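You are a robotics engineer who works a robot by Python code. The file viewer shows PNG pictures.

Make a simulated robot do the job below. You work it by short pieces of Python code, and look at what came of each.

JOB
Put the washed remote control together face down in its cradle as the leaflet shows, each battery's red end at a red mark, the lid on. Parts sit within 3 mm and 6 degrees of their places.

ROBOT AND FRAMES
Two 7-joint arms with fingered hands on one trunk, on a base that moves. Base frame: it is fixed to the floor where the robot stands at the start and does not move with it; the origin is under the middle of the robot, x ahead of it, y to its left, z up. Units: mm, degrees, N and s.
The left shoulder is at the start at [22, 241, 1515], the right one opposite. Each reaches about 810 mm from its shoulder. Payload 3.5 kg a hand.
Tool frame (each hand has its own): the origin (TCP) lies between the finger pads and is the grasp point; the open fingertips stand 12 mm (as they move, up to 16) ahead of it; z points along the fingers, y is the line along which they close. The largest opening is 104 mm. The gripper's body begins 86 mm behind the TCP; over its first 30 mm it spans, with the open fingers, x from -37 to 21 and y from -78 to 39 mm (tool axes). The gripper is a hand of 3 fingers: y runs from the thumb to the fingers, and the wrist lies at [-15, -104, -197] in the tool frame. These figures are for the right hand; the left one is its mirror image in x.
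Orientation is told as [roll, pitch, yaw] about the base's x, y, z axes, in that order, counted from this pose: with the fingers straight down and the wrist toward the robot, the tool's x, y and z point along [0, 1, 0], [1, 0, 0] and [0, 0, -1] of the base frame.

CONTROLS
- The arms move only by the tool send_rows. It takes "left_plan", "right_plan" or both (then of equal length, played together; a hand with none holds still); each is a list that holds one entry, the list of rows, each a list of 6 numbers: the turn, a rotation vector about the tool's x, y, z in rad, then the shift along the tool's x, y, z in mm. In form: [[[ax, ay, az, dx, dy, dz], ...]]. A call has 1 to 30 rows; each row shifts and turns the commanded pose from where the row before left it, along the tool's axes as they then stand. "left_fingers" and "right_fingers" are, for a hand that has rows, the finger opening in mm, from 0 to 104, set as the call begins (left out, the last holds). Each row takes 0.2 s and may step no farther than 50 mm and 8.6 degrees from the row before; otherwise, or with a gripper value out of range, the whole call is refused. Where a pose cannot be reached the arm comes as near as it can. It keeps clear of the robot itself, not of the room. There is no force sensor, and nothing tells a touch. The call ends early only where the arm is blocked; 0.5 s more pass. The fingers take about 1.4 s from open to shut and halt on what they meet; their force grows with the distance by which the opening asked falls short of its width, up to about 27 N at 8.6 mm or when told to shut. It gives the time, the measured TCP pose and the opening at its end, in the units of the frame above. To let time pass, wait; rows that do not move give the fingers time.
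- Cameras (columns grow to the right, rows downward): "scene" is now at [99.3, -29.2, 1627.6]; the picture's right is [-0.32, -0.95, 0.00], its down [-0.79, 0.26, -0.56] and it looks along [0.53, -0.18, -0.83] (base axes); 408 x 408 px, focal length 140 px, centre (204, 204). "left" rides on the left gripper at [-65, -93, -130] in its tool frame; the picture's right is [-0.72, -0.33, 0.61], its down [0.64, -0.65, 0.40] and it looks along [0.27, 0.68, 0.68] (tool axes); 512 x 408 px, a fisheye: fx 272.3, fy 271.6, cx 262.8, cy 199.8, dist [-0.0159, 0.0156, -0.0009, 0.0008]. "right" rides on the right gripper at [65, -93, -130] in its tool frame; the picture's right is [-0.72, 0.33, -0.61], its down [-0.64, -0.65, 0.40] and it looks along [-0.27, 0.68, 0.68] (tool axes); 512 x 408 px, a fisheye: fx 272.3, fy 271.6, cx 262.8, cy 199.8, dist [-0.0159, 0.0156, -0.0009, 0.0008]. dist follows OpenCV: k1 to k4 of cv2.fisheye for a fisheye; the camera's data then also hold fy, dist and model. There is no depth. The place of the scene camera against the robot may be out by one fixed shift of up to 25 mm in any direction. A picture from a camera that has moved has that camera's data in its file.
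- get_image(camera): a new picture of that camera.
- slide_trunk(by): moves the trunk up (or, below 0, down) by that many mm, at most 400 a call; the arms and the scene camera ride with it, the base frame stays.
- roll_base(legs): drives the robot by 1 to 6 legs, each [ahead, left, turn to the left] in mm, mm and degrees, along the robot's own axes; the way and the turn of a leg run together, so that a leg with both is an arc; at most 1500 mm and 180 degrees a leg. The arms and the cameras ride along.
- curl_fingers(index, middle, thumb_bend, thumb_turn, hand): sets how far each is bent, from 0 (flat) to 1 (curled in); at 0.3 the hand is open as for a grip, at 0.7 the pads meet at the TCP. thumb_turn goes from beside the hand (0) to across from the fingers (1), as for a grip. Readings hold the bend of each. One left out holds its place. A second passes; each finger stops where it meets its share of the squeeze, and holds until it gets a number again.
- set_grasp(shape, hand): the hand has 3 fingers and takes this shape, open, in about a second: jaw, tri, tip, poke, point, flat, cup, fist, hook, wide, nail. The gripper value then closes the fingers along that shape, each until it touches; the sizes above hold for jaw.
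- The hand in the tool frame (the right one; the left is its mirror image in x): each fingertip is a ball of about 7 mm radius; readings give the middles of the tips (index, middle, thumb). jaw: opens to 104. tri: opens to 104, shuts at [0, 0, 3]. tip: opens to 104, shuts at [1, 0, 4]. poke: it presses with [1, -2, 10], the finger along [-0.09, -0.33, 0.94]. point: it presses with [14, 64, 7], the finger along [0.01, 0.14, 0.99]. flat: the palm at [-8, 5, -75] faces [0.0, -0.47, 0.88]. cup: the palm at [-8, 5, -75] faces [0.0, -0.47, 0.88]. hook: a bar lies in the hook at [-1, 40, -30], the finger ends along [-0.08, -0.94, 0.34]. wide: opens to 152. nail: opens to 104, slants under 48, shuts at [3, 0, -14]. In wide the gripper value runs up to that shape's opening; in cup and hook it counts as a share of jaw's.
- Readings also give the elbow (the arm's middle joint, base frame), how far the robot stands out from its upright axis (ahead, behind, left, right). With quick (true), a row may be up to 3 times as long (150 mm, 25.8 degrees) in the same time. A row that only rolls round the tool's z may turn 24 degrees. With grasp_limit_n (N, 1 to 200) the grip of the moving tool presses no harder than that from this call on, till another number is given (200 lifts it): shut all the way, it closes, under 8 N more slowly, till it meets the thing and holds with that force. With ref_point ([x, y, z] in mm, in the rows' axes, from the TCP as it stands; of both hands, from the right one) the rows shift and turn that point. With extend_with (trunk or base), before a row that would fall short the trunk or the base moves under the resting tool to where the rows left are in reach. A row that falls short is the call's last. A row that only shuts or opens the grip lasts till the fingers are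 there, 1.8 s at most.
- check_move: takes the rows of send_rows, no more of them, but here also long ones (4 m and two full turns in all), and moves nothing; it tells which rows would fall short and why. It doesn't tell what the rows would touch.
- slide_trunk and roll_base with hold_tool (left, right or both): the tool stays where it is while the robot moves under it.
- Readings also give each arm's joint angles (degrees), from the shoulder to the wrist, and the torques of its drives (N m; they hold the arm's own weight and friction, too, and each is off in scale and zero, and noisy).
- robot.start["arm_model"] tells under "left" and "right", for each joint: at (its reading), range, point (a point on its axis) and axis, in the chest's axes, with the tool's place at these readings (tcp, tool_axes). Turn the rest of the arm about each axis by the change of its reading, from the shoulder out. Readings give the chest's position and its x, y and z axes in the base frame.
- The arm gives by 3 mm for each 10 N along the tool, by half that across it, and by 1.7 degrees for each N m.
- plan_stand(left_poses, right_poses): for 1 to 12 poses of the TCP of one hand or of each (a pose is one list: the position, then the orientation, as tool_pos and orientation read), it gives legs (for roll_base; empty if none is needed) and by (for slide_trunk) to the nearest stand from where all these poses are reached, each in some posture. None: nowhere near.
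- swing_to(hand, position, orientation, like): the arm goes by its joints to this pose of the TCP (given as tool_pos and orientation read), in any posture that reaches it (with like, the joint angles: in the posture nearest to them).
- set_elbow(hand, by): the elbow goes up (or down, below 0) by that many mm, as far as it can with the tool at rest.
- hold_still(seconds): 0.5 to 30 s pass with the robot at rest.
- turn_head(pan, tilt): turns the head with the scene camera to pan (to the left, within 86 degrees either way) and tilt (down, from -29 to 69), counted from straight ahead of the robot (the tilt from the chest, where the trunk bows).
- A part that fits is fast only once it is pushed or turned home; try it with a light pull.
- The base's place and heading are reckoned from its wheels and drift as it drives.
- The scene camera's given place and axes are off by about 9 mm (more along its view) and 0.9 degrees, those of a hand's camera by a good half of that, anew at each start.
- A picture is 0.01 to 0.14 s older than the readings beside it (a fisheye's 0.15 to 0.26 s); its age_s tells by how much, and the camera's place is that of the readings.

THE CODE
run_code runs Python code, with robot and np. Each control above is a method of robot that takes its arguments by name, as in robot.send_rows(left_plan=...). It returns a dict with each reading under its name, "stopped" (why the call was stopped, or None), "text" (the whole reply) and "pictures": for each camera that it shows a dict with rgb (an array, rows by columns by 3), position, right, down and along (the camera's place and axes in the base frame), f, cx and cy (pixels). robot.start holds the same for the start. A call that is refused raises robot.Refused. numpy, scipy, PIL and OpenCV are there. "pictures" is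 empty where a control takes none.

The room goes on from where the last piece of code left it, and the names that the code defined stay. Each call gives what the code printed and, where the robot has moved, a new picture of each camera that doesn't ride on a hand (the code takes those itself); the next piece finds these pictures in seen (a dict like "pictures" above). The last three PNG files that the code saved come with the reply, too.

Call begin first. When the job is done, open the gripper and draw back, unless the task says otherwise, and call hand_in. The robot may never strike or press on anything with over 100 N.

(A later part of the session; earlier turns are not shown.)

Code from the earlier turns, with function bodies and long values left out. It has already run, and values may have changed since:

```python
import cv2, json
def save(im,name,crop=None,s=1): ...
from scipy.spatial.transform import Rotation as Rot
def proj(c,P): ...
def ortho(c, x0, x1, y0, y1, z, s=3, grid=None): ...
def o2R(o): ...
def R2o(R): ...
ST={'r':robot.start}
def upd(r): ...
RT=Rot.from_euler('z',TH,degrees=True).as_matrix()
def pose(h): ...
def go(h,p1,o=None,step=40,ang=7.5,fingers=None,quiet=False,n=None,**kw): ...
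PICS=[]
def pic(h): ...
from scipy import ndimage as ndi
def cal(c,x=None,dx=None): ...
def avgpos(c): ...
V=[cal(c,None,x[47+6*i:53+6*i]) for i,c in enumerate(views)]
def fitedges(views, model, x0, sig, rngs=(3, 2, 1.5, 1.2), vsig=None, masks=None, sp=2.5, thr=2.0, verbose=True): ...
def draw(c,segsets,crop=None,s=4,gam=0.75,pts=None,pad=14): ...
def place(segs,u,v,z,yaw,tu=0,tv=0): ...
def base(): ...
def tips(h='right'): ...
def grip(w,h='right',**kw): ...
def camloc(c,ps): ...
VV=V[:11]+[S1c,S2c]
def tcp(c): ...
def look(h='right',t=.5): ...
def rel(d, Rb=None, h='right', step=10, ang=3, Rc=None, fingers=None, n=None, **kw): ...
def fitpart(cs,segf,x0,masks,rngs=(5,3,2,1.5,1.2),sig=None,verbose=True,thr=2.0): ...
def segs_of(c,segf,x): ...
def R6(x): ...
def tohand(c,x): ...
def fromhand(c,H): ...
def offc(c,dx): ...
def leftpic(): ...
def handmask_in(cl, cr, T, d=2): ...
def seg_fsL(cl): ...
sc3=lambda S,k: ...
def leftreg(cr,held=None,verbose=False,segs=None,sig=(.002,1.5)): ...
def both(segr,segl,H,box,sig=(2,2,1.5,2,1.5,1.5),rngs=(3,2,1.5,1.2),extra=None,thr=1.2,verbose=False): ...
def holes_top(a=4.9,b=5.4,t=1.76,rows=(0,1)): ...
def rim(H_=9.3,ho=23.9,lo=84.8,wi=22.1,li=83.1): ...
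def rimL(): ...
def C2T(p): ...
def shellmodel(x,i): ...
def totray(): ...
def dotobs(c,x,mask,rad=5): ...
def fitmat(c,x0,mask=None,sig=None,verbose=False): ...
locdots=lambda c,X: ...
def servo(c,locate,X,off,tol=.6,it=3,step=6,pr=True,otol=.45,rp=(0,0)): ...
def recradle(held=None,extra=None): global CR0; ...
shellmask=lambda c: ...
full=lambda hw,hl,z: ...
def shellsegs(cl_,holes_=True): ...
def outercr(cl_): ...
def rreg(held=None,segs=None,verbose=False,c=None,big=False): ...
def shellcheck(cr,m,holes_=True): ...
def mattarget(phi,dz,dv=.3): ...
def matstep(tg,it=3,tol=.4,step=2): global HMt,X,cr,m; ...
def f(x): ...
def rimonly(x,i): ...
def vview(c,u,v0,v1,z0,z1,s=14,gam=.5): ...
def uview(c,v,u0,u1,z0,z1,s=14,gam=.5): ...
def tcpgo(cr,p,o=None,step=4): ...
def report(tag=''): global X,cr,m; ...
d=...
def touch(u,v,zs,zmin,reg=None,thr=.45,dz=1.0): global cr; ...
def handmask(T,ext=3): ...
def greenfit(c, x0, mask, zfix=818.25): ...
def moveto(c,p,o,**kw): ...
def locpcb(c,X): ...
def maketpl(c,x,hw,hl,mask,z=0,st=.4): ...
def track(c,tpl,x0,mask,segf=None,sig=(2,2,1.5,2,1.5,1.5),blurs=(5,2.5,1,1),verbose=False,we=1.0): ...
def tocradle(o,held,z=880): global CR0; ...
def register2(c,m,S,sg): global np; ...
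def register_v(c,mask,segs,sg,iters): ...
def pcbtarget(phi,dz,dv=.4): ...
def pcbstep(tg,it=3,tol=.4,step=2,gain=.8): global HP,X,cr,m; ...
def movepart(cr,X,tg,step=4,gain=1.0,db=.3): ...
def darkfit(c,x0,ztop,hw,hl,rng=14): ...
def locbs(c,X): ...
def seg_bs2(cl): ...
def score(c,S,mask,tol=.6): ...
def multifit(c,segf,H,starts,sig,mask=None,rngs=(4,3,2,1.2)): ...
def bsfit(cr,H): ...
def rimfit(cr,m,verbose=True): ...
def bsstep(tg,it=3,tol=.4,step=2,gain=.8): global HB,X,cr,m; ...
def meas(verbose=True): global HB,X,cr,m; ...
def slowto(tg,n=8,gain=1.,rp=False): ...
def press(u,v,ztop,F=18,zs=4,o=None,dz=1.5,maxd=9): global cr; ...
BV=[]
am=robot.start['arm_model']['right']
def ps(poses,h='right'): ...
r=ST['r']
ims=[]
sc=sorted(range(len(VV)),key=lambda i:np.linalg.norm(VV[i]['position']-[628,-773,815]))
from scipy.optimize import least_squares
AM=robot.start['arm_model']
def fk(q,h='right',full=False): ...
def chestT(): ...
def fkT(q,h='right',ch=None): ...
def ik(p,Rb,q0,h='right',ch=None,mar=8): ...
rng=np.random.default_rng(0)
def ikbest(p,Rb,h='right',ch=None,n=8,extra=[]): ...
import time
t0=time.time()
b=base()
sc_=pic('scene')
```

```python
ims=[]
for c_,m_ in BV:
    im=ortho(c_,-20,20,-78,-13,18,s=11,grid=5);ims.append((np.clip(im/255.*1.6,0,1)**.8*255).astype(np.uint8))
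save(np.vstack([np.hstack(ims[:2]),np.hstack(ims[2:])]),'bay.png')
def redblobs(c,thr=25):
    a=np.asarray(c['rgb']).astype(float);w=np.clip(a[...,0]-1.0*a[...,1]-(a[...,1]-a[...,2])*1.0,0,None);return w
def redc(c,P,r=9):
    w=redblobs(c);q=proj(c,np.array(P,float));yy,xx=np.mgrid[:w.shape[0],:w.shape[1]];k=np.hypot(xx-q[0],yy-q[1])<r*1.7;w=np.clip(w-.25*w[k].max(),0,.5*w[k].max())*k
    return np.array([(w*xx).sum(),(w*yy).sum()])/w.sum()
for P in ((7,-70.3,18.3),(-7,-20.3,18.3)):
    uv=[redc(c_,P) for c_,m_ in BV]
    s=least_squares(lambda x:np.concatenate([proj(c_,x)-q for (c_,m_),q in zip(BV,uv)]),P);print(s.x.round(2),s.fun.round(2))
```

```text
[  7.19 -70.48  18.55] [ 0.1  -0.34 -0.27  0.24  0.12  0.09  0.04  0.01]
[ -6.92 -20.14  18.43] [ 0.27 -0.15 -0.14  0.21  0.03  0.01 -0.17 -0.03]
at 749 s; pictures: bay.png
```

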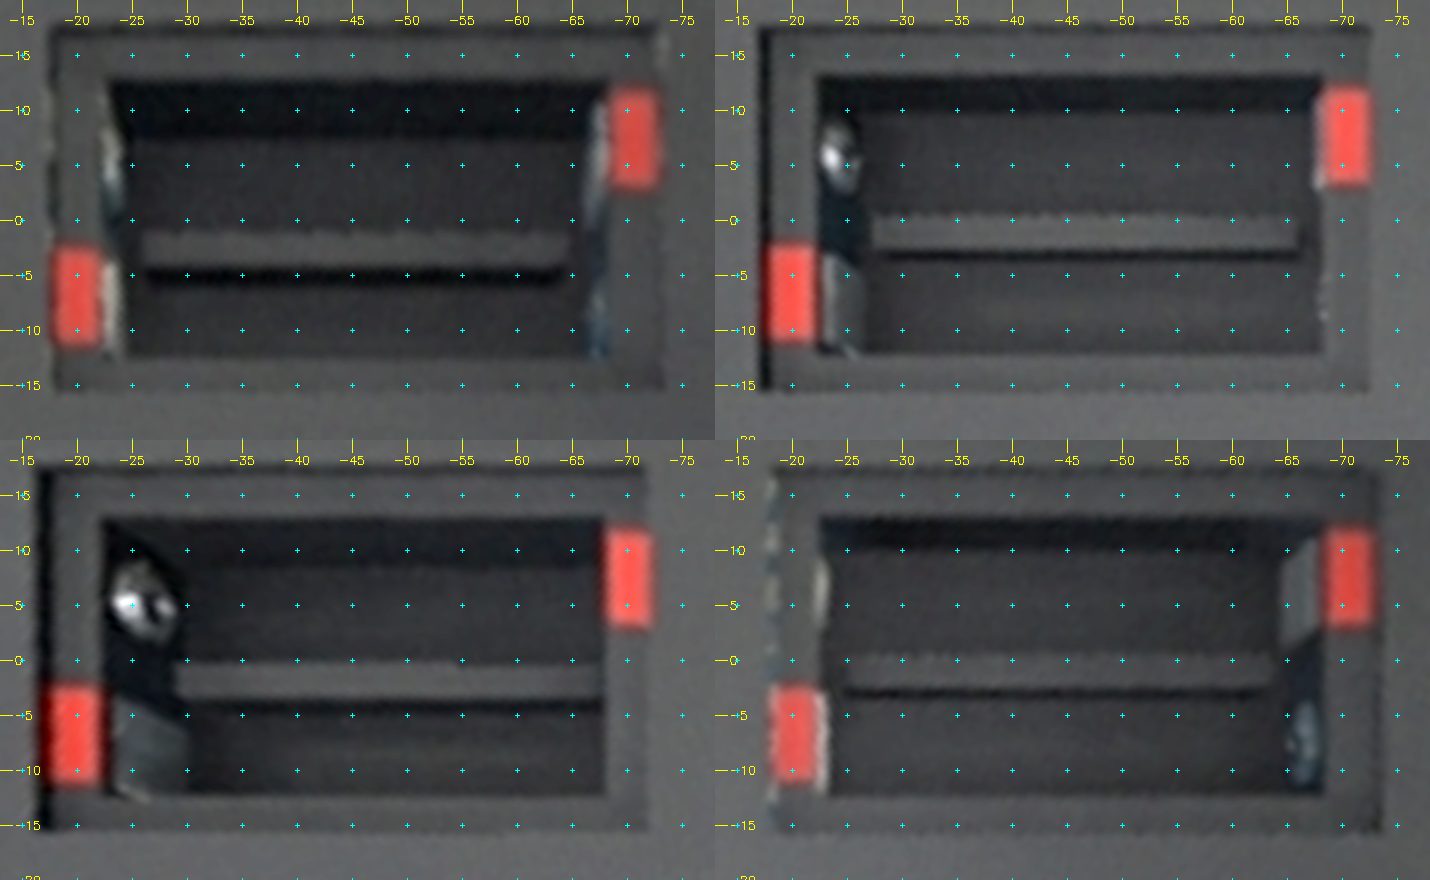

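```python
print(pic('left')['position'].round(),pose('left')[0].round())
totray()
grip(40)
TB=[]
for p,o in [((640,-760,900),(0,0,0)),((690,-800,880),(0,0,0)),((650,-830,870),(0,0,15)),((610,-720,880),(0,0,-15))]:
    go('right',p,o,step=25);c=look();TB.append(c);print(c['position'].round())
save(np.vstack([np.hstack([TB[0]['rgb'],TB[1]['rgb']]),np.hstack([TB[2]['rgb'],TB[3]['rgb']])]),'r1.png',None,1.5)
save(np.hstack([ortho(c_,570,680,-810,-740,817,s=5,grid=10) for c_ in TB]),'bat.png')
```

```text
[424. 267. 911.] [592. 228. 899.]
base [ 135.4 -277.     0.5] None
grip 40 -> 39.1 [[6.0, 26.8, 4.4], [-11.1, 26.9, 4.1], [-0.2, -27.5, 2.7]] [0.55, 0.55, 0.55, 1.0]
right p [ 638.6 -761.   900.8] o [ 0.2  0.1 -0.2] w 39.1 q [68.7, 85.0, -72.3, 99.1, 72.7, -43.2, 21.6] elb [ 261. -819. 1155.] t 757.9 stopped None
[ 551. -696. 1033.]
right p [ 689.7 -801.1  878.8] o [ 0.2 -0.2  0.4] w 39.1 q [73.8, 74.8, -77.0, 77.8, 83.8, -40.7, 4.2] elb [ 311. -799. 1140.] t 759.5 stopped None
[ 600. -737. 1009.]
right p [ 652.1 -827.3  868.5] o [-0.1  0.2 15.1] w 39.1 q [68.4, 78.8, -73.8, 72.9, 107.0, -42.1, -31.3] elb [ 292. -810. 1138.] t 760.9 stopped None
[ 551. -787. 1001.]
right p [ 608.  -721.2  881.5] o [  0.4  -0.3 -15.1] w 39.1 q [66.9, 86.4, -76.2, 115.2, 47.3, -51.3, 61.2] elb [ 255. -817. 1153.] t 762.9 stopped None
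[ 538. -637. 1013.]
at 763 s; pictures: scene, r1.png, bat.png
```

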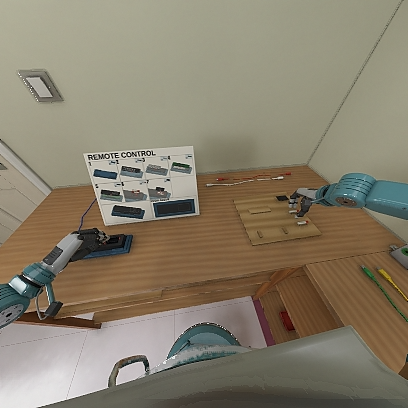

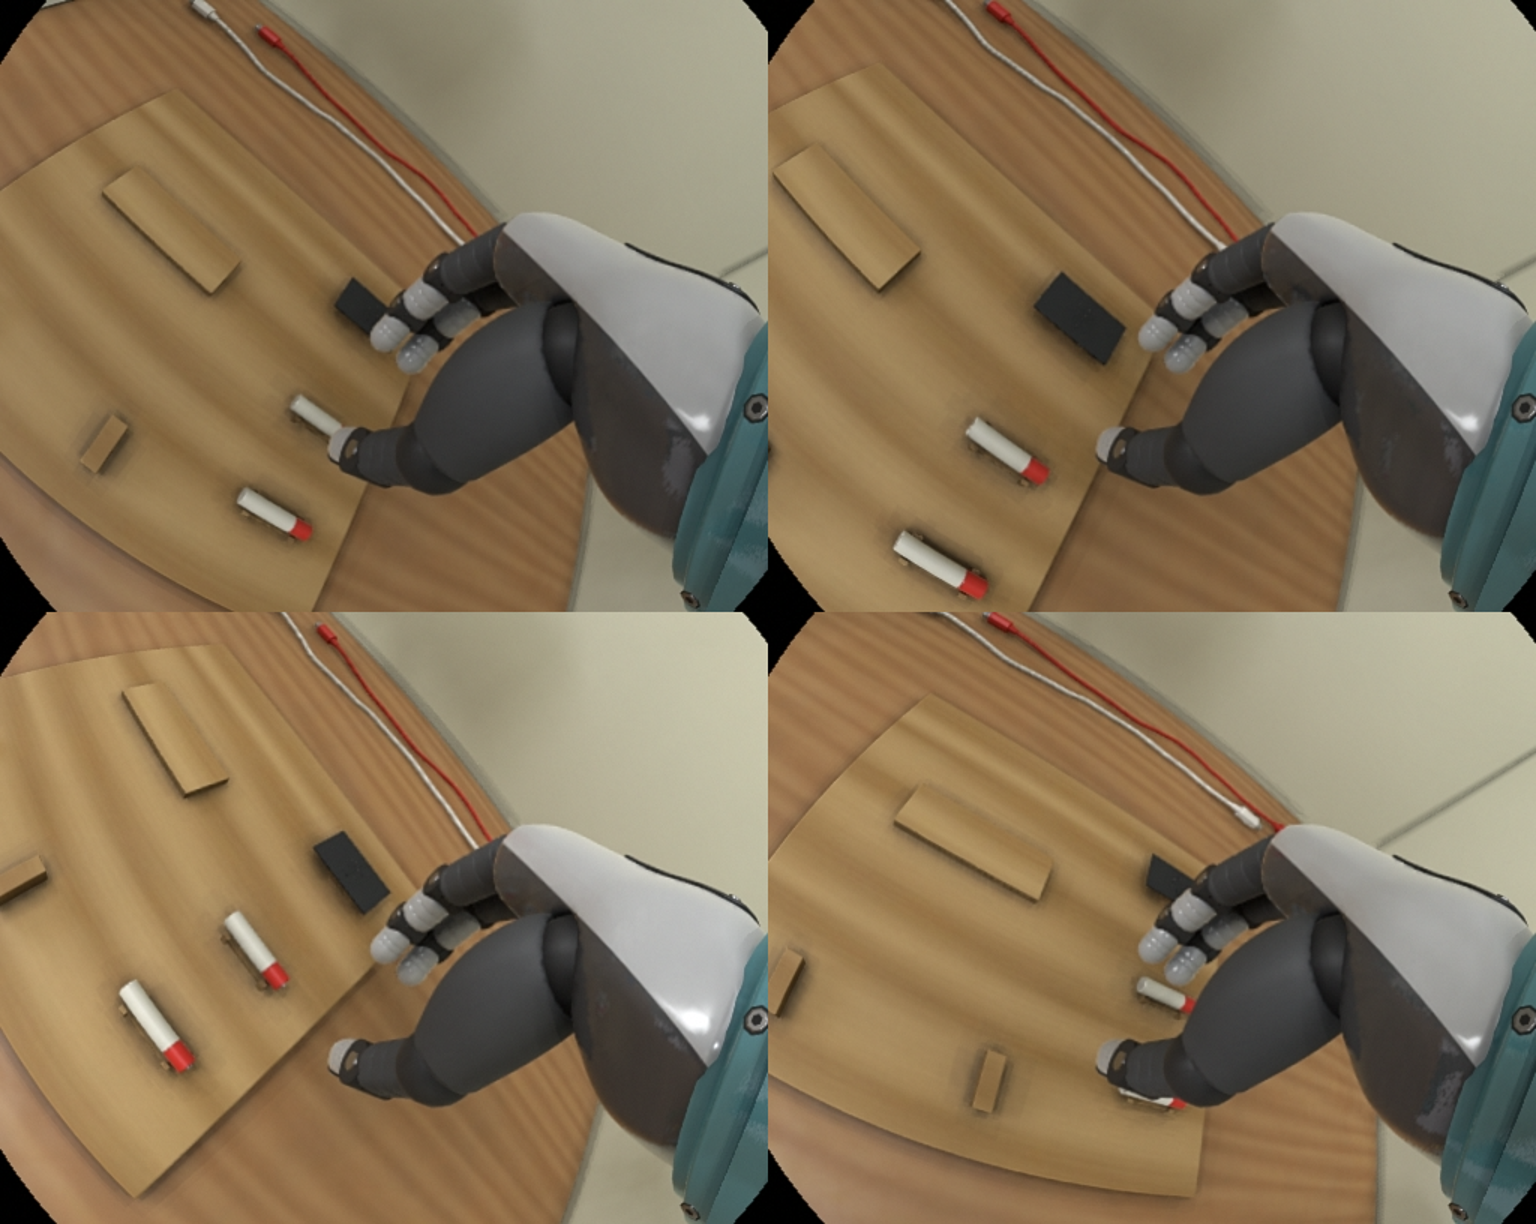

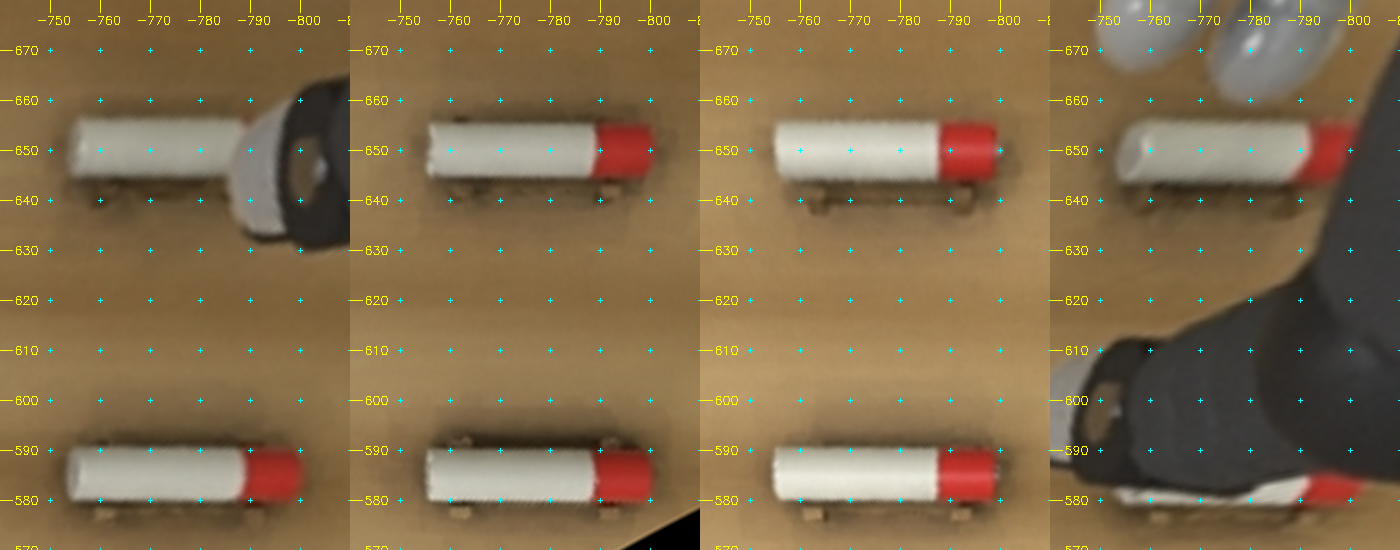

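```python
BR,BL,BRED=5.25,22.25,-11.0
def seg_bat(cl,r=None,hl=None,yr=None,ends=True):
    r=r or BR;hl=hl or BL;yr=yr or BRED
    a0=np.arctan2(cl[2],cl[0]);da=np.arccos(5.25/np.hypot(cl[0],cl[2]));S=[]
    P=lambda a,y:(r*np.cos(a),y,r*np.sin(a))
    for s_ in(1,-1): S.append((P(a0+s_*da,-hl+1.5),P(a0+s_*da,hl-1.5)))
    def arc(y,b0,b1,n=6):
        A=np.linspace(b0,b1,n+1);return [(P(A[i],y),P(A[i+1],y)) for i in range(n)]
    S+=arc(yr,a0-1.05,a0+1.05)
    if ends:
        for s_ in(1,-1):
            if s_*cl[1]>22.25: S+=arc(s_*hl,a0+np.pi-.9,a0+np.pi+.9,5)
            else: S+=arc(s_*hl,a0-.9,a0+.9,5)
    return S
mk=handmask(tips(),1)
def model(x,i):
    return sum([place(seg_bat(camloc(TB[i],np.r_[x[k*4:k*4+2],817.5,0]),x[8],x[9],x[10]),*x[k*4:k*4+4]) for k in (0,1)],[])
x0=[650,-777.5,817.5,0,585.3,-777.5,817.5,0,5.25,22.25,-11]
xx,vs=fitedges(TB,model,x0,[3,3,3,3]*2+[1,1,1],rngs=(3,2,1.5,1.2),masks=[mk]*4,sp=1.5,vsig=(.0005,.3))
save(np.hstack([cv2.resize(draw(vs[i],[model(xx,i)],s=6),(500,600)) for i in (0,1,2)]),'r1.png')
```

```text
fit [ 650.07 -777.33  816.53   -0.36  584.96 -777.01  816.63   -0.38    5.14   21.54  -10.49] sd [0.3  0.23 0.57 0.12 0.17 0.23 0.55 0.1  0.02 0.07 0.06] n/med [(112, 0.08), (140, 0.05), (140, 0.09), (65, 0.06)]
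at 763 s; pictures: r1.png
```

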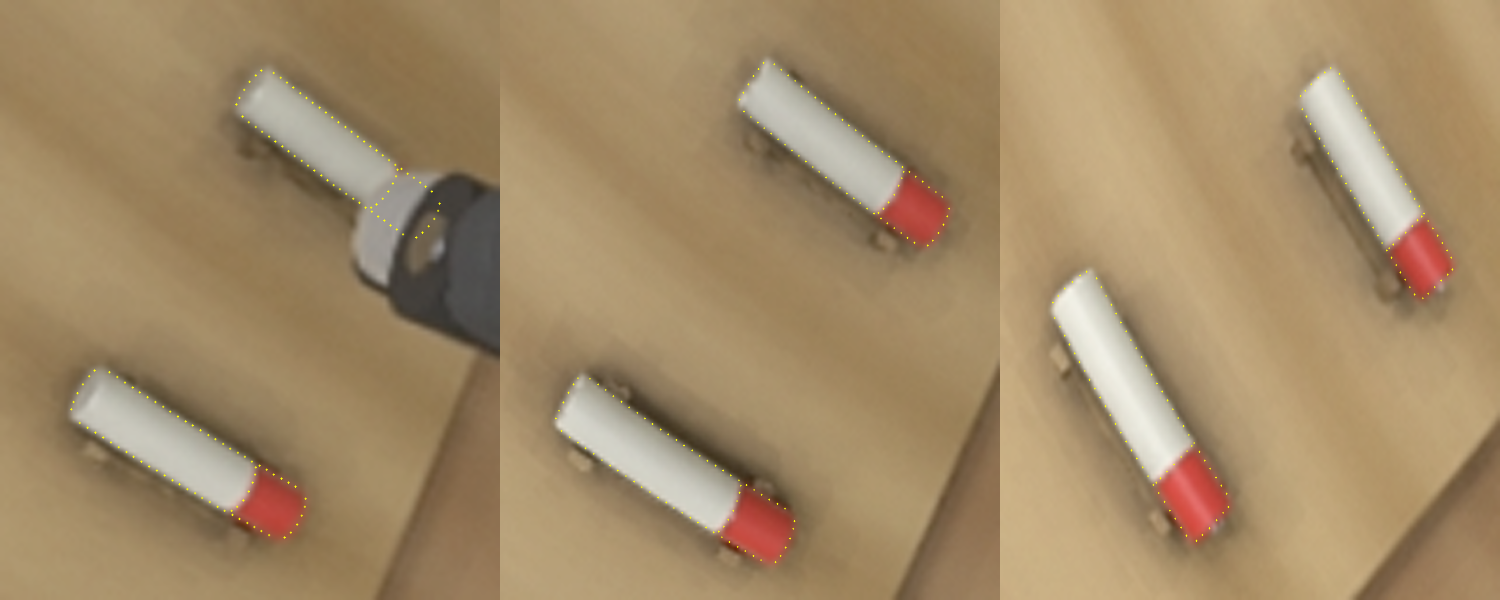

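```python
BR,BL,BRED=5.15,21.6,-10.5
def locbat(c,X0,sig=(3,3,.15,2),rngs=(4,3,2,1.2),verbose=False):
    x0=np.array(X0[:4],float);x0[2]=816.8
    return fitpart(c,seg_bat,x0,handmask(tips(),1),rngs=rngs,sig=list(sig),verbose=verbose)
XB1=xx[:4].copy();XB2=xx[4:8].copy()
grip(26)
go('right',[650,-775,860],[0,0,-.4],step=15)
c=look();XB1=locbat(c,XB1,verbose=True)
im0=draw(c,[segs_of(c,seg_bat,XB1)],s=6,pad=40)
c,XB1=servo(c,locbat,XB1,[0,2.4,20,0],it=2,step=8)
print(XB1.round(2),tips())
save(im0,'r0.png');save(draw(c,[segs_of(c,seg_bat,XB1)],s=6,pad=40),'r1.png')
```

```text
grip 26 -> 26.1 [[5.7, 19.7, 3.9], [-11.2, 21.3, 4.1], [0.5, -21.4, 3.0]] [0.6, 0.59, 0.6, 1.0]
right p [ 650.6 -777.1  861.2] o [-0.4  0.  -0.6] w 26.1 q [67.1, 81.2, -75.9, 91.9, 72.3, -37.4, 19.3] elb [ 281. -814. 1141.] t 766.8 stopped None
fit [ 650.58 -777.98  816.81   -0.08] sd [0.11 0.12 0.15 0.43] n/med [(26, 0.05)]
  err [ 0.61  0.56 -0.3 ] [-0.24 -0.04  0.21] tq [7.07, 5.88, 5.59, -0.21, -0.09, 0.41, 0.21]
  err [-0.4  -0.24 -0.44] [-0.32 -0.09  0.34] tq [6.91, 6.13, 5.59, -0.26, -0.09, 0.41, 0.21]
[ 650.74 -777.13  816.79   -0.45] [[  5.7  19.7   3.9]
 [-11.2  21.3   4.1]
 [  0.5 -21.4   3. ]]
at 770 s; pictures: scene, r0.png, r1.png
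```

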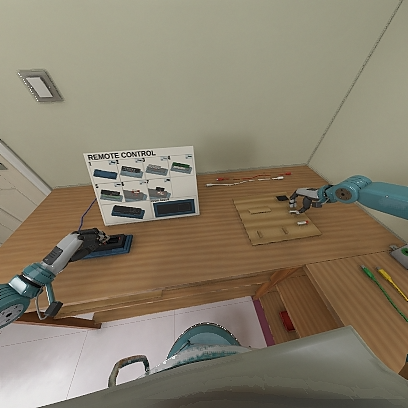

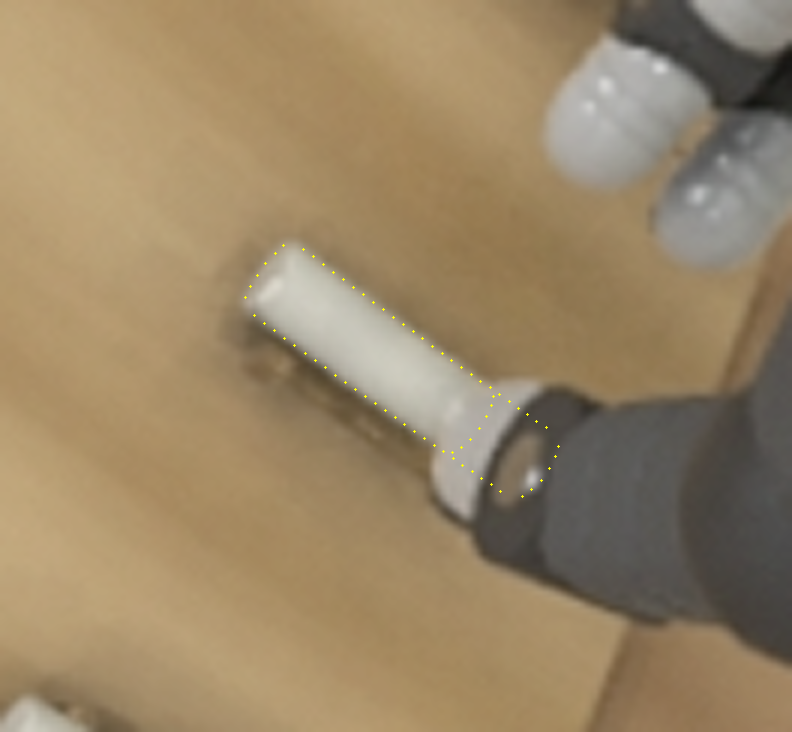

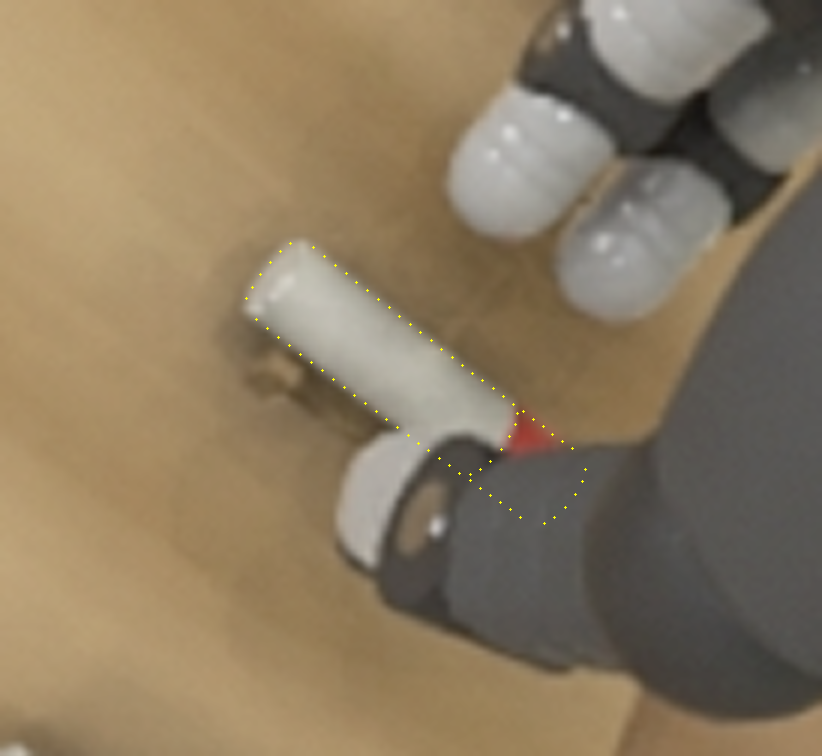

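```python
c,XB1=servo(c,locbat,XB1,[0.3,2.4,10,0],it=1,step=4)
c,XB1=servo(c,locbat,XB1,[0.3,2.4,5.4,0],it=3,step=2,tol=.7)
print(XB1.round(2),tcp(c)[0].round(2));H0=tohand(c,np.r_[XB1,0,0]);print(H0[0])
im0=draw(c,[segs_of(c,seg_bat,XB1)],s=5,pad=40)
grip(1,grasp_limit_n=4)
c=look();save(im0,'r0.png');save(draw(c,[segs_of(c,seg_bat,XB1)],s=5,pad=40),'r1.png')
```

```text
err [-0.54  0.99  0.47] [-0.26 -0.05 -0.3 ] tq [7.07, 6.56, 5.52, -0.22, -0.08, 0.42, 0.2]
  err [-0.67 -0.1   0.71] [-0.37 -0.05  0.16] tq [6.97, 6.38, 5.47, -0.17, -0.06, 0.42, 0.2]
  err [ 1.18  1.93 -1.57] [-0.32 -0.05  0.37] tq [6.92, 6.19, 5.45, -0.18, -0.09, 0.42, 0.21]
  err [-0.    0.28  0.47] [-0.44  0.01 -0.1 ] tq [7.05, 5.96, 5.45, -0.22, -0.08, 0.43, 0.21]
[ 649.91 -779.43  816.79   -0.58] [ 650.23 -776.75  822.66]
[-2.6358745  -0.29345397  5.8955288 ]
grip 1 -> 5.5 [[5.2, 9.6, 3.9], [-10.7, 9.1, 4.1], [0.5, -11.0, 3.2]] [0.69, 0.68, 0.67, 1.0]
at 778 s; pictures: scene, r0.png, r1.png
```

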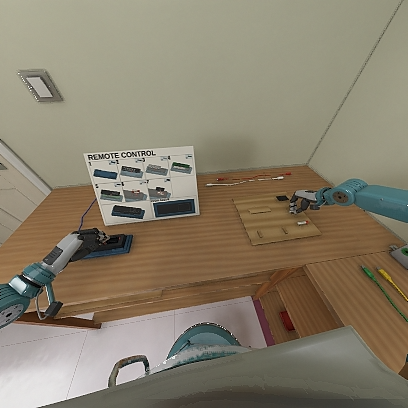

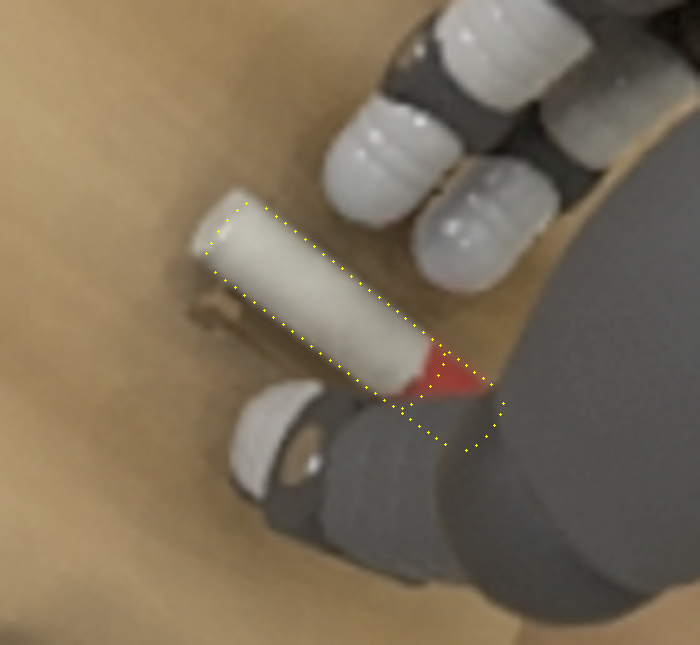

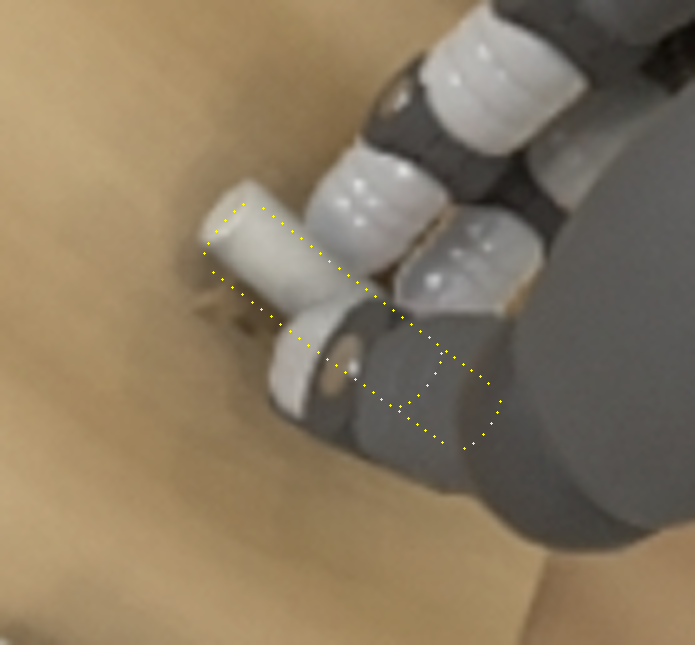

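```python
PRE1=PICS[-2]
rel([0,0,8],step=2);rel([0,0,25],step=6)
c=look();print(tips(),ST['r']['right_width'])
H0=(np.array([-.3,-.6,5.5]),o2R([0,0,0]).T)
XH=fromhand(c,H0)
save(draw(c,[segs_of(c,seg_bat,XH)],s=8,pad=25),'r1.png')
mk=handmask(tips(),1);a=c['rgb'].copy();a[mk>0]=a[mk>0]//2;save(a,'r0.png',(160,190,320,340),6)
```

```text
[[  5.3   3.2   5. ]
 [-10.9   2.2   2.8]
 [ -0.3  -6.5   2. ]] 0.0
at 782 s; pictures: scene, r1.png, r0.png
```

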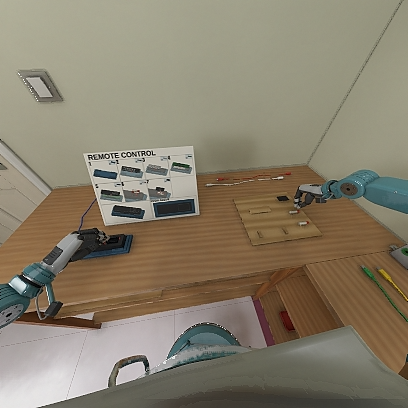

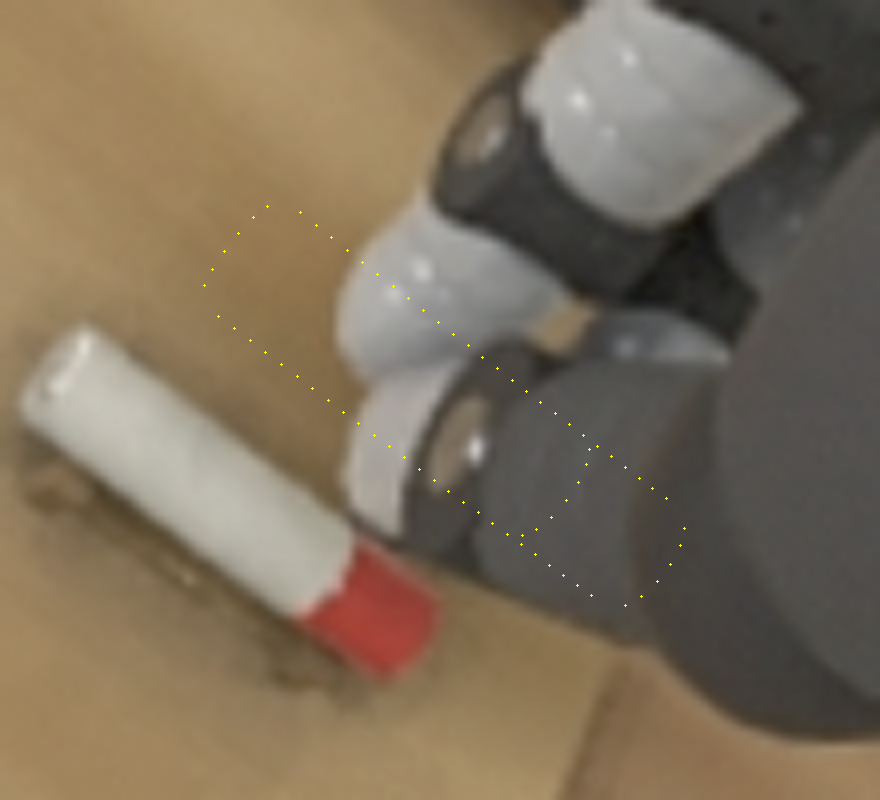

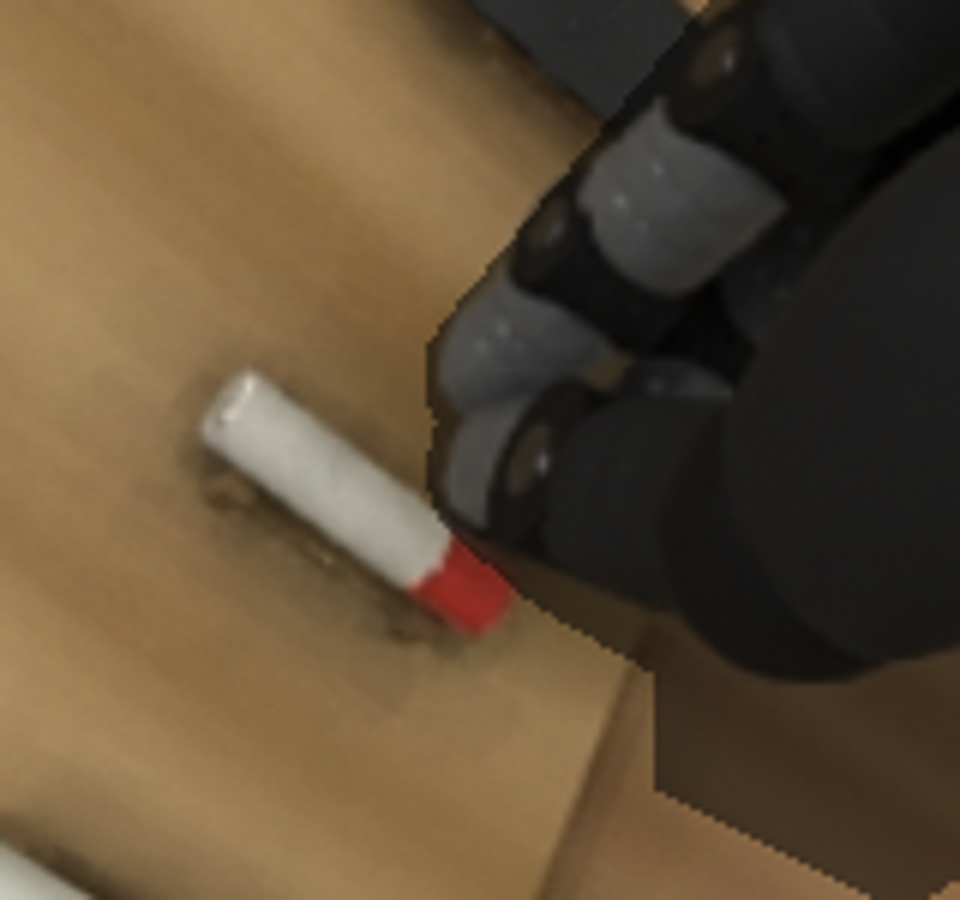

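```python
upd(robot.set_grasp(shape='tip',hand='right'));print(tips())
grip(6,grasp_limit_n=200);c1=look();grip(24);c=look()
def locbat(c,X0,sig=(3,3,.15,2),rngs=(2,1.5,1.2),verbose=False,dv=(0,2,-2,4)):
    out=[];mk=handmask(tips(),1)
    for d in dv:
        x0=np.array(X0[:4],float);x0[2]=816.8;x0[1]+=d
        x=fitpart(c,seg_bat,x0,mk,rngs=rngs,sig=list(sig),verbose=False);S=segs_of(c,seg_bat,x)
        out.append((score(c,S[2:],mk)+.3*score(c,S[:2],mk),x))
    out.sort(key=lambda t:-t[0])
    if verbose: print([(round(a,1),b.round(2).tolist()) for a,b in out])
    return out[0][1]
XB1=locbat(c,[650.3,-777.5,0,-.4],verbose=True)
save(np.hstack([draw(c1,[segs_of(c1,seg_bat,XB1)],crop=(160,190,320,340),s=4),draw(c,[segs_of(c,seg_bat,XB1)],crop=(160,190,320,340),s=4)]),'r1.png')
```

```text
[[  0.9  55.2   4.3]
 [ -8.9  -4.2 -46.2]
 [  0.  -55.2   3.1]]
grip 6 -> 5.0 [[1.5, 8.3, 3.3], [-8.7, -3.8, -46.7], [0.2, -10.1, 2.6]] [0.67, 0.93, 0.68, 1.0]
grip 24 -> 21.2 [[0.9, 17.6, 3.7], [-8.7, -3.8, -46.7], [-0.5, -20.6, 2.3]] [0.6, 0.93, 0.61, 1.0]
[(7.4, [650.98, -775.69, 816.81, 2.78]), (7.2, [650.79, -774.14, 816.81, 2.76]), (5.4, [650.79, -778.71, 816.81, 2.15]), (5.2, [650.76, -778.74, 816.81, 2.14])]
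at 788 s; pictures: scene, r1.png
```

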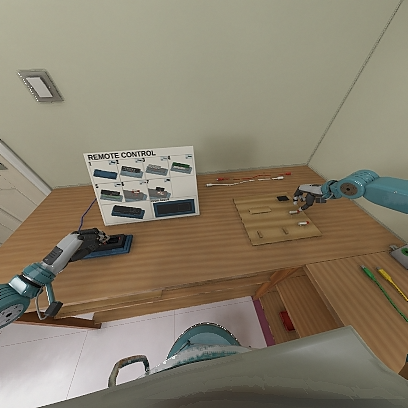

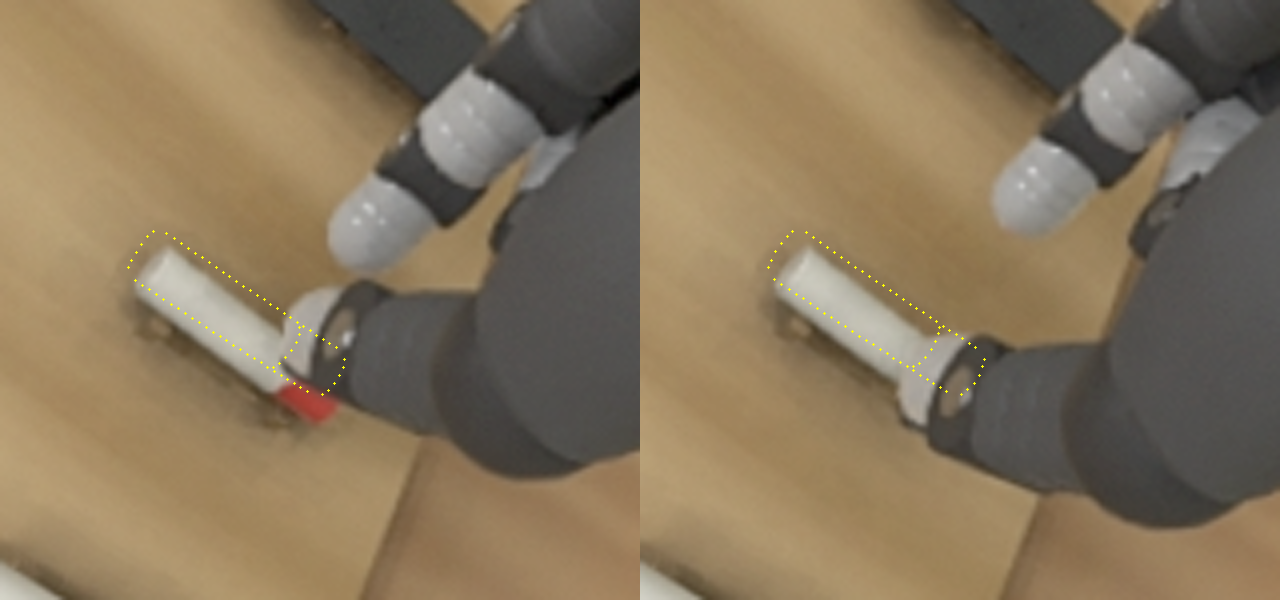

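```python
L=[TB[1],cal(avgpos(PRE1)) if 'raw' not in PRE1 else PRE1,cal(PICS[-3]),c1,c]
for q in L: print(q['position'].round(2),q['tool'][0].round(2),R2o(q['tool'][1]).round(2),q['age_s'])
save(np.hstack([ortho(q,570,680,-805,-750,816.8,s=5,grid=10) for q in L]),'bat.png');print(base())
```

```text
[ 600.39 -736.98 1009.32] [ 689.59 -801.2   878.6 ] [ 0.1 -0.2  0.3] 0.212
[ 562.91 -710.11  954.53] [ 650.94 -776.27  823.6 ] [-0.4  0.  -0.7] 0.218
[ 561.84 -711.1   988.16] [ 648.73 -777.67  856.6 ] [-0.4 -0.1 -0.7] 0.235
[ 561.97 -711.11  988.24] [ 648.75 -777.57  856.5 ] [-0.3  0.  -0.7] 0.207
[ 561.92 -711.22  988.3 ] [ 648.65 -777.55  856.5 ] [-0.2  0.  -0.7] 0.206
[ 135.43099514 -277.54065568    0.5       ]
at 788 s; pictures: bat.png
```

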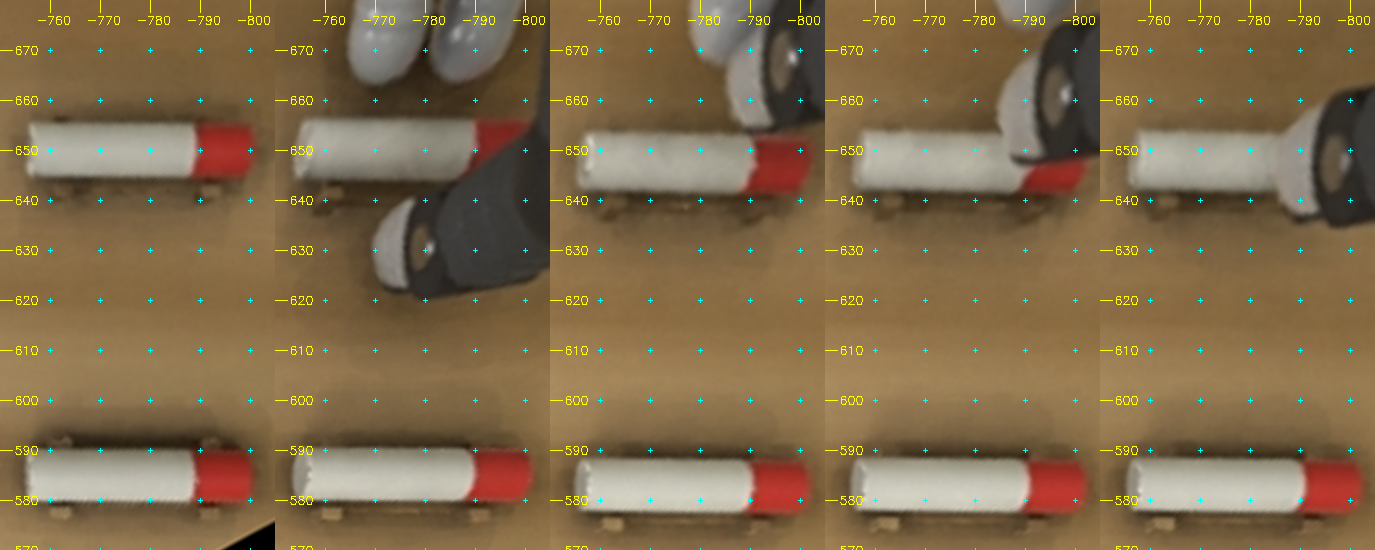

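```python
PAIR=[np.array([0,0,0,0.]),np.array([-65.1,.75,0,0])]   # relative to the far battery
def seg_pair(cl):
    return seg_bat(cl)+place(seg_bat(cl-PAIR[1][:3]),*PAIR[1])
def locgen(segf,c,X0,sig=(3,3,1.,.3),rngs=(2,1.5,1.2),verbose=False,ds=[(0,0),(2,2),(-2,2),(2,-2),(-2,-2),(0,3),(0,-3),(-3,0),(3,0)],z=816.8):
    out=[];mk=handmask(tips(),1)
    for d in ds:
        x0=np.array(X0[:4],float);x0[2]=z;x0[:2]+=d
        x=fitpart(c,segf,x0,mk,rngs=rngs,sig=list(sig),verbose=False);out.append((score(c,segs_of(c,segf,x),mk),x))
    out.sort(key=lambda t:-t[0])
    if verbose: print([(round(a,1),b.round(2).tolist()) for a,b in out[:3]])
    return out[0][1]
locp=lambda c,X: locgen(seg_pair,c,np.r_[X[:3],-.37],verbose=True)
XB1=locp(c,[648,-778.7,0])
c,XB1=servo(c,locp,XB1,[0.9,-.5,14,0],it=1,step=6)
c,XB1=servo(c,locp,XB1,[0.9,-.5,6,0],it=1,step=3)
print(XB1.round(2),(tcp(c)[0]-XB1[:3]).round(2))
save(draw(c,[segs_of(c,seg_pair,XB1)],s=5,pad=20),'r1.png')
```

```text
[(92.8, [648.04, -780.53, 815.75, -1.03]), (85.9, [648.15, -775.54, 815.81, -0.61]), (76.1, [648.07, -780.86, 815.94, -0.29])]
[(89.5, [648.37, -778.65, 815.89, -0.42]), (80.0, [648.35, -781.38, 815.82, -0.45]), (71.9, [648.33, -783.87, 815.75, -0.63])]
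  err [0.82 0.26 0.42] [-0.29  0.03 -0.71] tq [6.97, 6.17, 5.57, -0.14, -0.08, 0.41, 0.2]
[(95.8, [647.64, -780.3, 816.08, -0.61]), (88.9, [647.7, -775.67, 816.06, -0.54]), (84.8, [647.65, -782.45, 816.02, -0.36])]
  err [ 0.46 -1.04 -1.45] [-0.32  0.04 -0.  ] tq [6.82, 6.33, 5.44, -0.29, -0.08, 0.42, 0.2]
[ 647.64 -780.3   816.08   -0.61] [ 1.34 -1.56  4.55]
at 792 s; pictures: scene, r1.png
```

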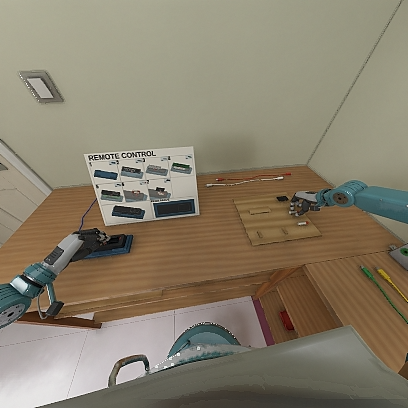

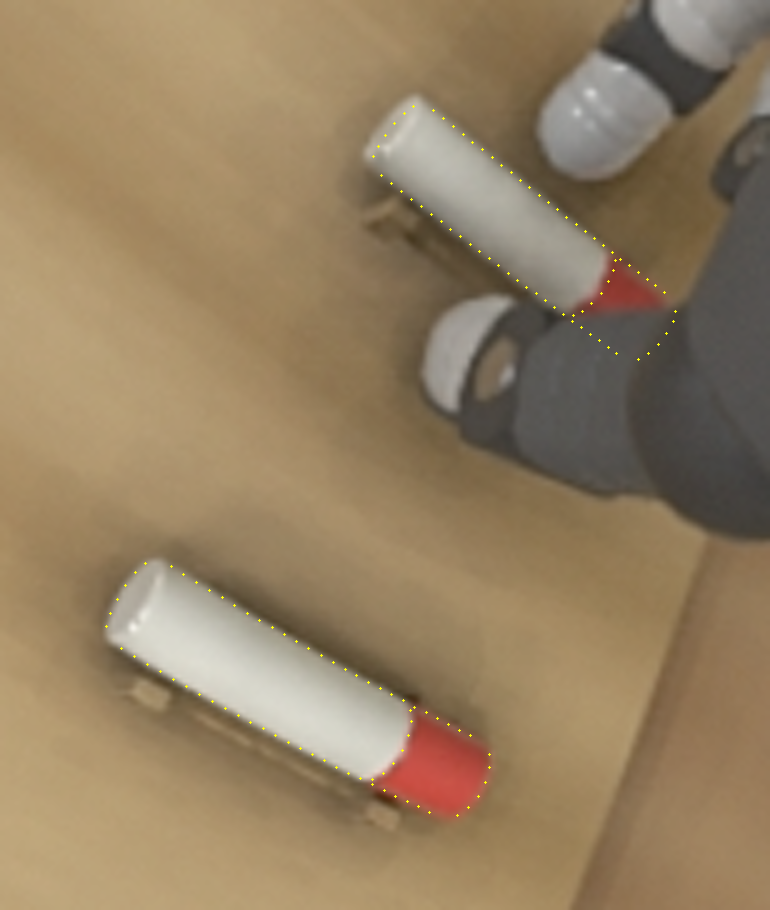

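```python
locp=lambda c,X: locgen(seg_pair,c,np.r_[X[:3],-.37],verbose=False)
c,XB1=servo(c,locp,XB1,[0.9,0.1,3.3,0],it=3,step=.5,tol=.65)
print(XB1.round(2),(tcp(c)[0]-XB1[:3]).round(2));PRE1=c
if abs((tcp(c)[0]-XB1[:3])[2]-3.3)<.9:
    grip(0,grasp_limit_n=5);c1=look()
    rel([0,0,8],step=2);print(tips(),ST['r']['right_width']);c=look();print(tips())
    save(np.hstack([draw(q,[segs_of(PRE1,seg_bat,XB1)] if q is not c else [],crop=(180,210,300,330),s=4) for q in (PRE1,c1,c)]),'r1.png')
```

```text
err [-0.6  -2.8   0.78] [-0.35  0.1   0.1 ] tq [6.68, 5.52, 5.36, -0.4, -0.03, 0.37, 0.17]
  err [-0.97  2.36  0.53] [-0.25  0.09 -0.34] tq [6.86, 5.57, 5.31, -0.4, -0.04, 0.29, 0.15]
Traceback (most recent call last):
  File "code126", line 2, in <module>
    c,XB1=servo(c,locp,XB1,[0.9,0.1,3.3,0],it=3,step=.5,tol=.65)
          ~~~~~^^^^^^^^^^^^^^^^^^^^^^^^^^^^^^^^^^^^^^^^^^^^^^^^^
  File "code75", line 30, in servo
    moveto(c,tgt[:3],R2o(Rr)-corr,step=step)
    ~~~~~~^^^^^^^^^^^^^^^^^^^^^^^^^^^^^^^^^^
  File "code92", line 4, in moveto
    assert p[2]>818.8,'target too low'
           ^^^^^^^^^^
AssertionError: target too low
at 795 s; pictures: scene
```

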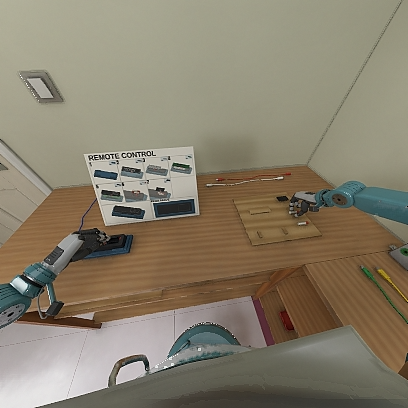

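```python
c=look();print(tips(),ST['r']['right_joint torques'])
def axial(c,X,pr=False):
    # shift along the battery's axis from the red/white boundary
    cl=camloc(c,X);a0=np.arctan2(cl[2],cl[0]);ys=np.arange(-20,0,.1);mk=handmask(tips(),0);out=[]
    Rm=R6(np.r_[X,0,0][:6]);img=np.asarray(c['rgb']).astype(np.float32)
    for a in a0+np.linspace(-.8,.8,9):
        P=np.c_[np.full_like(ys,BR*np.cos(a)),ys,np.full_like(ys,BR*np.sin(a))]@Rm.T+X[:3];uv=proj(c,P).astype(np.float32)
        g=cv2.remap(img[...,1],uv[None,:,0],uv[None,:,1],cv2.INTER_CUBIC)[0];r=cv2.remap(img[...,0],uv[None,:,0],uv[None,:,1],cv2.INTER_CUBIC)[0]
        d=ndi.gaussian_filter1d(g,5,order=1);red=(r-g)>50
        ok=np.array([red[max(i-20,0)] and (r-g)[min(i+20,len(ys)-1)]<20 and g[min(i+20,len(ys)-1)]>130 for i in range(len(ys))]);d=d*ok
        if d.max()>0: out.append(ys[d.argmax()]-BRED)
    if pr: print(np.round(out,2))
    return np.median(out) if len(out)>=2 else None
X2=locgen(seg_bat,c,np.r_[XB1[:3]+PAIR[1][:3],-.37],sig=(3,3,.1,1),z=XB1[2],verbose=True);print(X2,axial(c,X2,True))
X1=np.r_[X2[:3]-PAIR[1][:3],-.37];d=axial(c,X1,True);X1[1]+=d;print(X1.round(2),(tcp(c)[0]-X1[:3]).round(2))
save(draw(c,[segs_of(c,seg_bat,X1),segs_of(c,seg_bat,X2)],s=5,pad=20),'r1.png')
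```

```text
[[  0.3  18.8   3.1]
 [ -8.7  -3.8 -46.7]
 [ -0.5 -20.6   2.3]] [7.0, 5.56, 5.37, -0.29, -0.1, 0.44, 0.21]
[(62.8, [582.52, -777.24, 816.1, -0.64]), (50.9, [582.5, -780.14, 816.1, -0.58]), (47.5, [582.47, -782.06, 816.1, -0.67])]
[ 0.   0.1  0.1  0.1 -0.1 -0.1  0.1  0.1  0.1]
[ 582.52008075 -777.24298321  816.09684593   -0.63802035] 0.10000000000013642
[]
Traceback (most recent call last):
  File "code127", line 15, in <module>
    X1=np.r_[X2[:3]-PAIR[1][:3],-.37];d=axial(c,X1,True);X1[1]+=d;print(X1.round(2),(tcp(c)[0]-X1[:3]).round(2))
                                                         ^^^^^^^^
TypeError: unsupported operand type(s) for +: 'float' and 'NoneType'
at 796 s; pictures: scene
```

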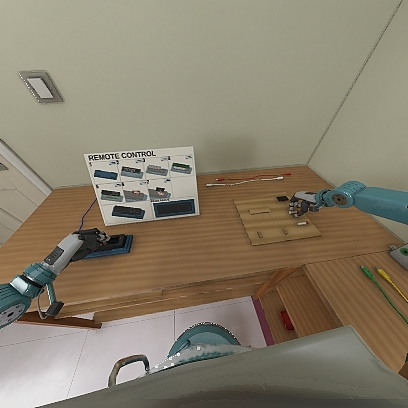

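```python
print(X1.round(2),(tcp(c)[0]-X1[:3]).round(2),XB1)
save(draw(c,[segs_of(c,seg_bat,X1),segs_of(c,seg_bat,X2)],s=5,pad=20),'r1.png')
a=c['rgb'];q=proj(c,X1[:3]+[0,-7,4]).round().astype(int);print(a[q[1],q[0]]);q=proj(c,X1[:3]+[0,-14,4]).round().astype(int);print(a[q[1],q[0]])
```

```text
[ 647.62 -777.99  816.1    -0.37] [-0.17  1.73  3.06] [ 647.6395006  -780.29863818  816.08181976   -0.60801179]
[128 125 111]
[122  40  32]
at 796 s; pictures: r1.png
```

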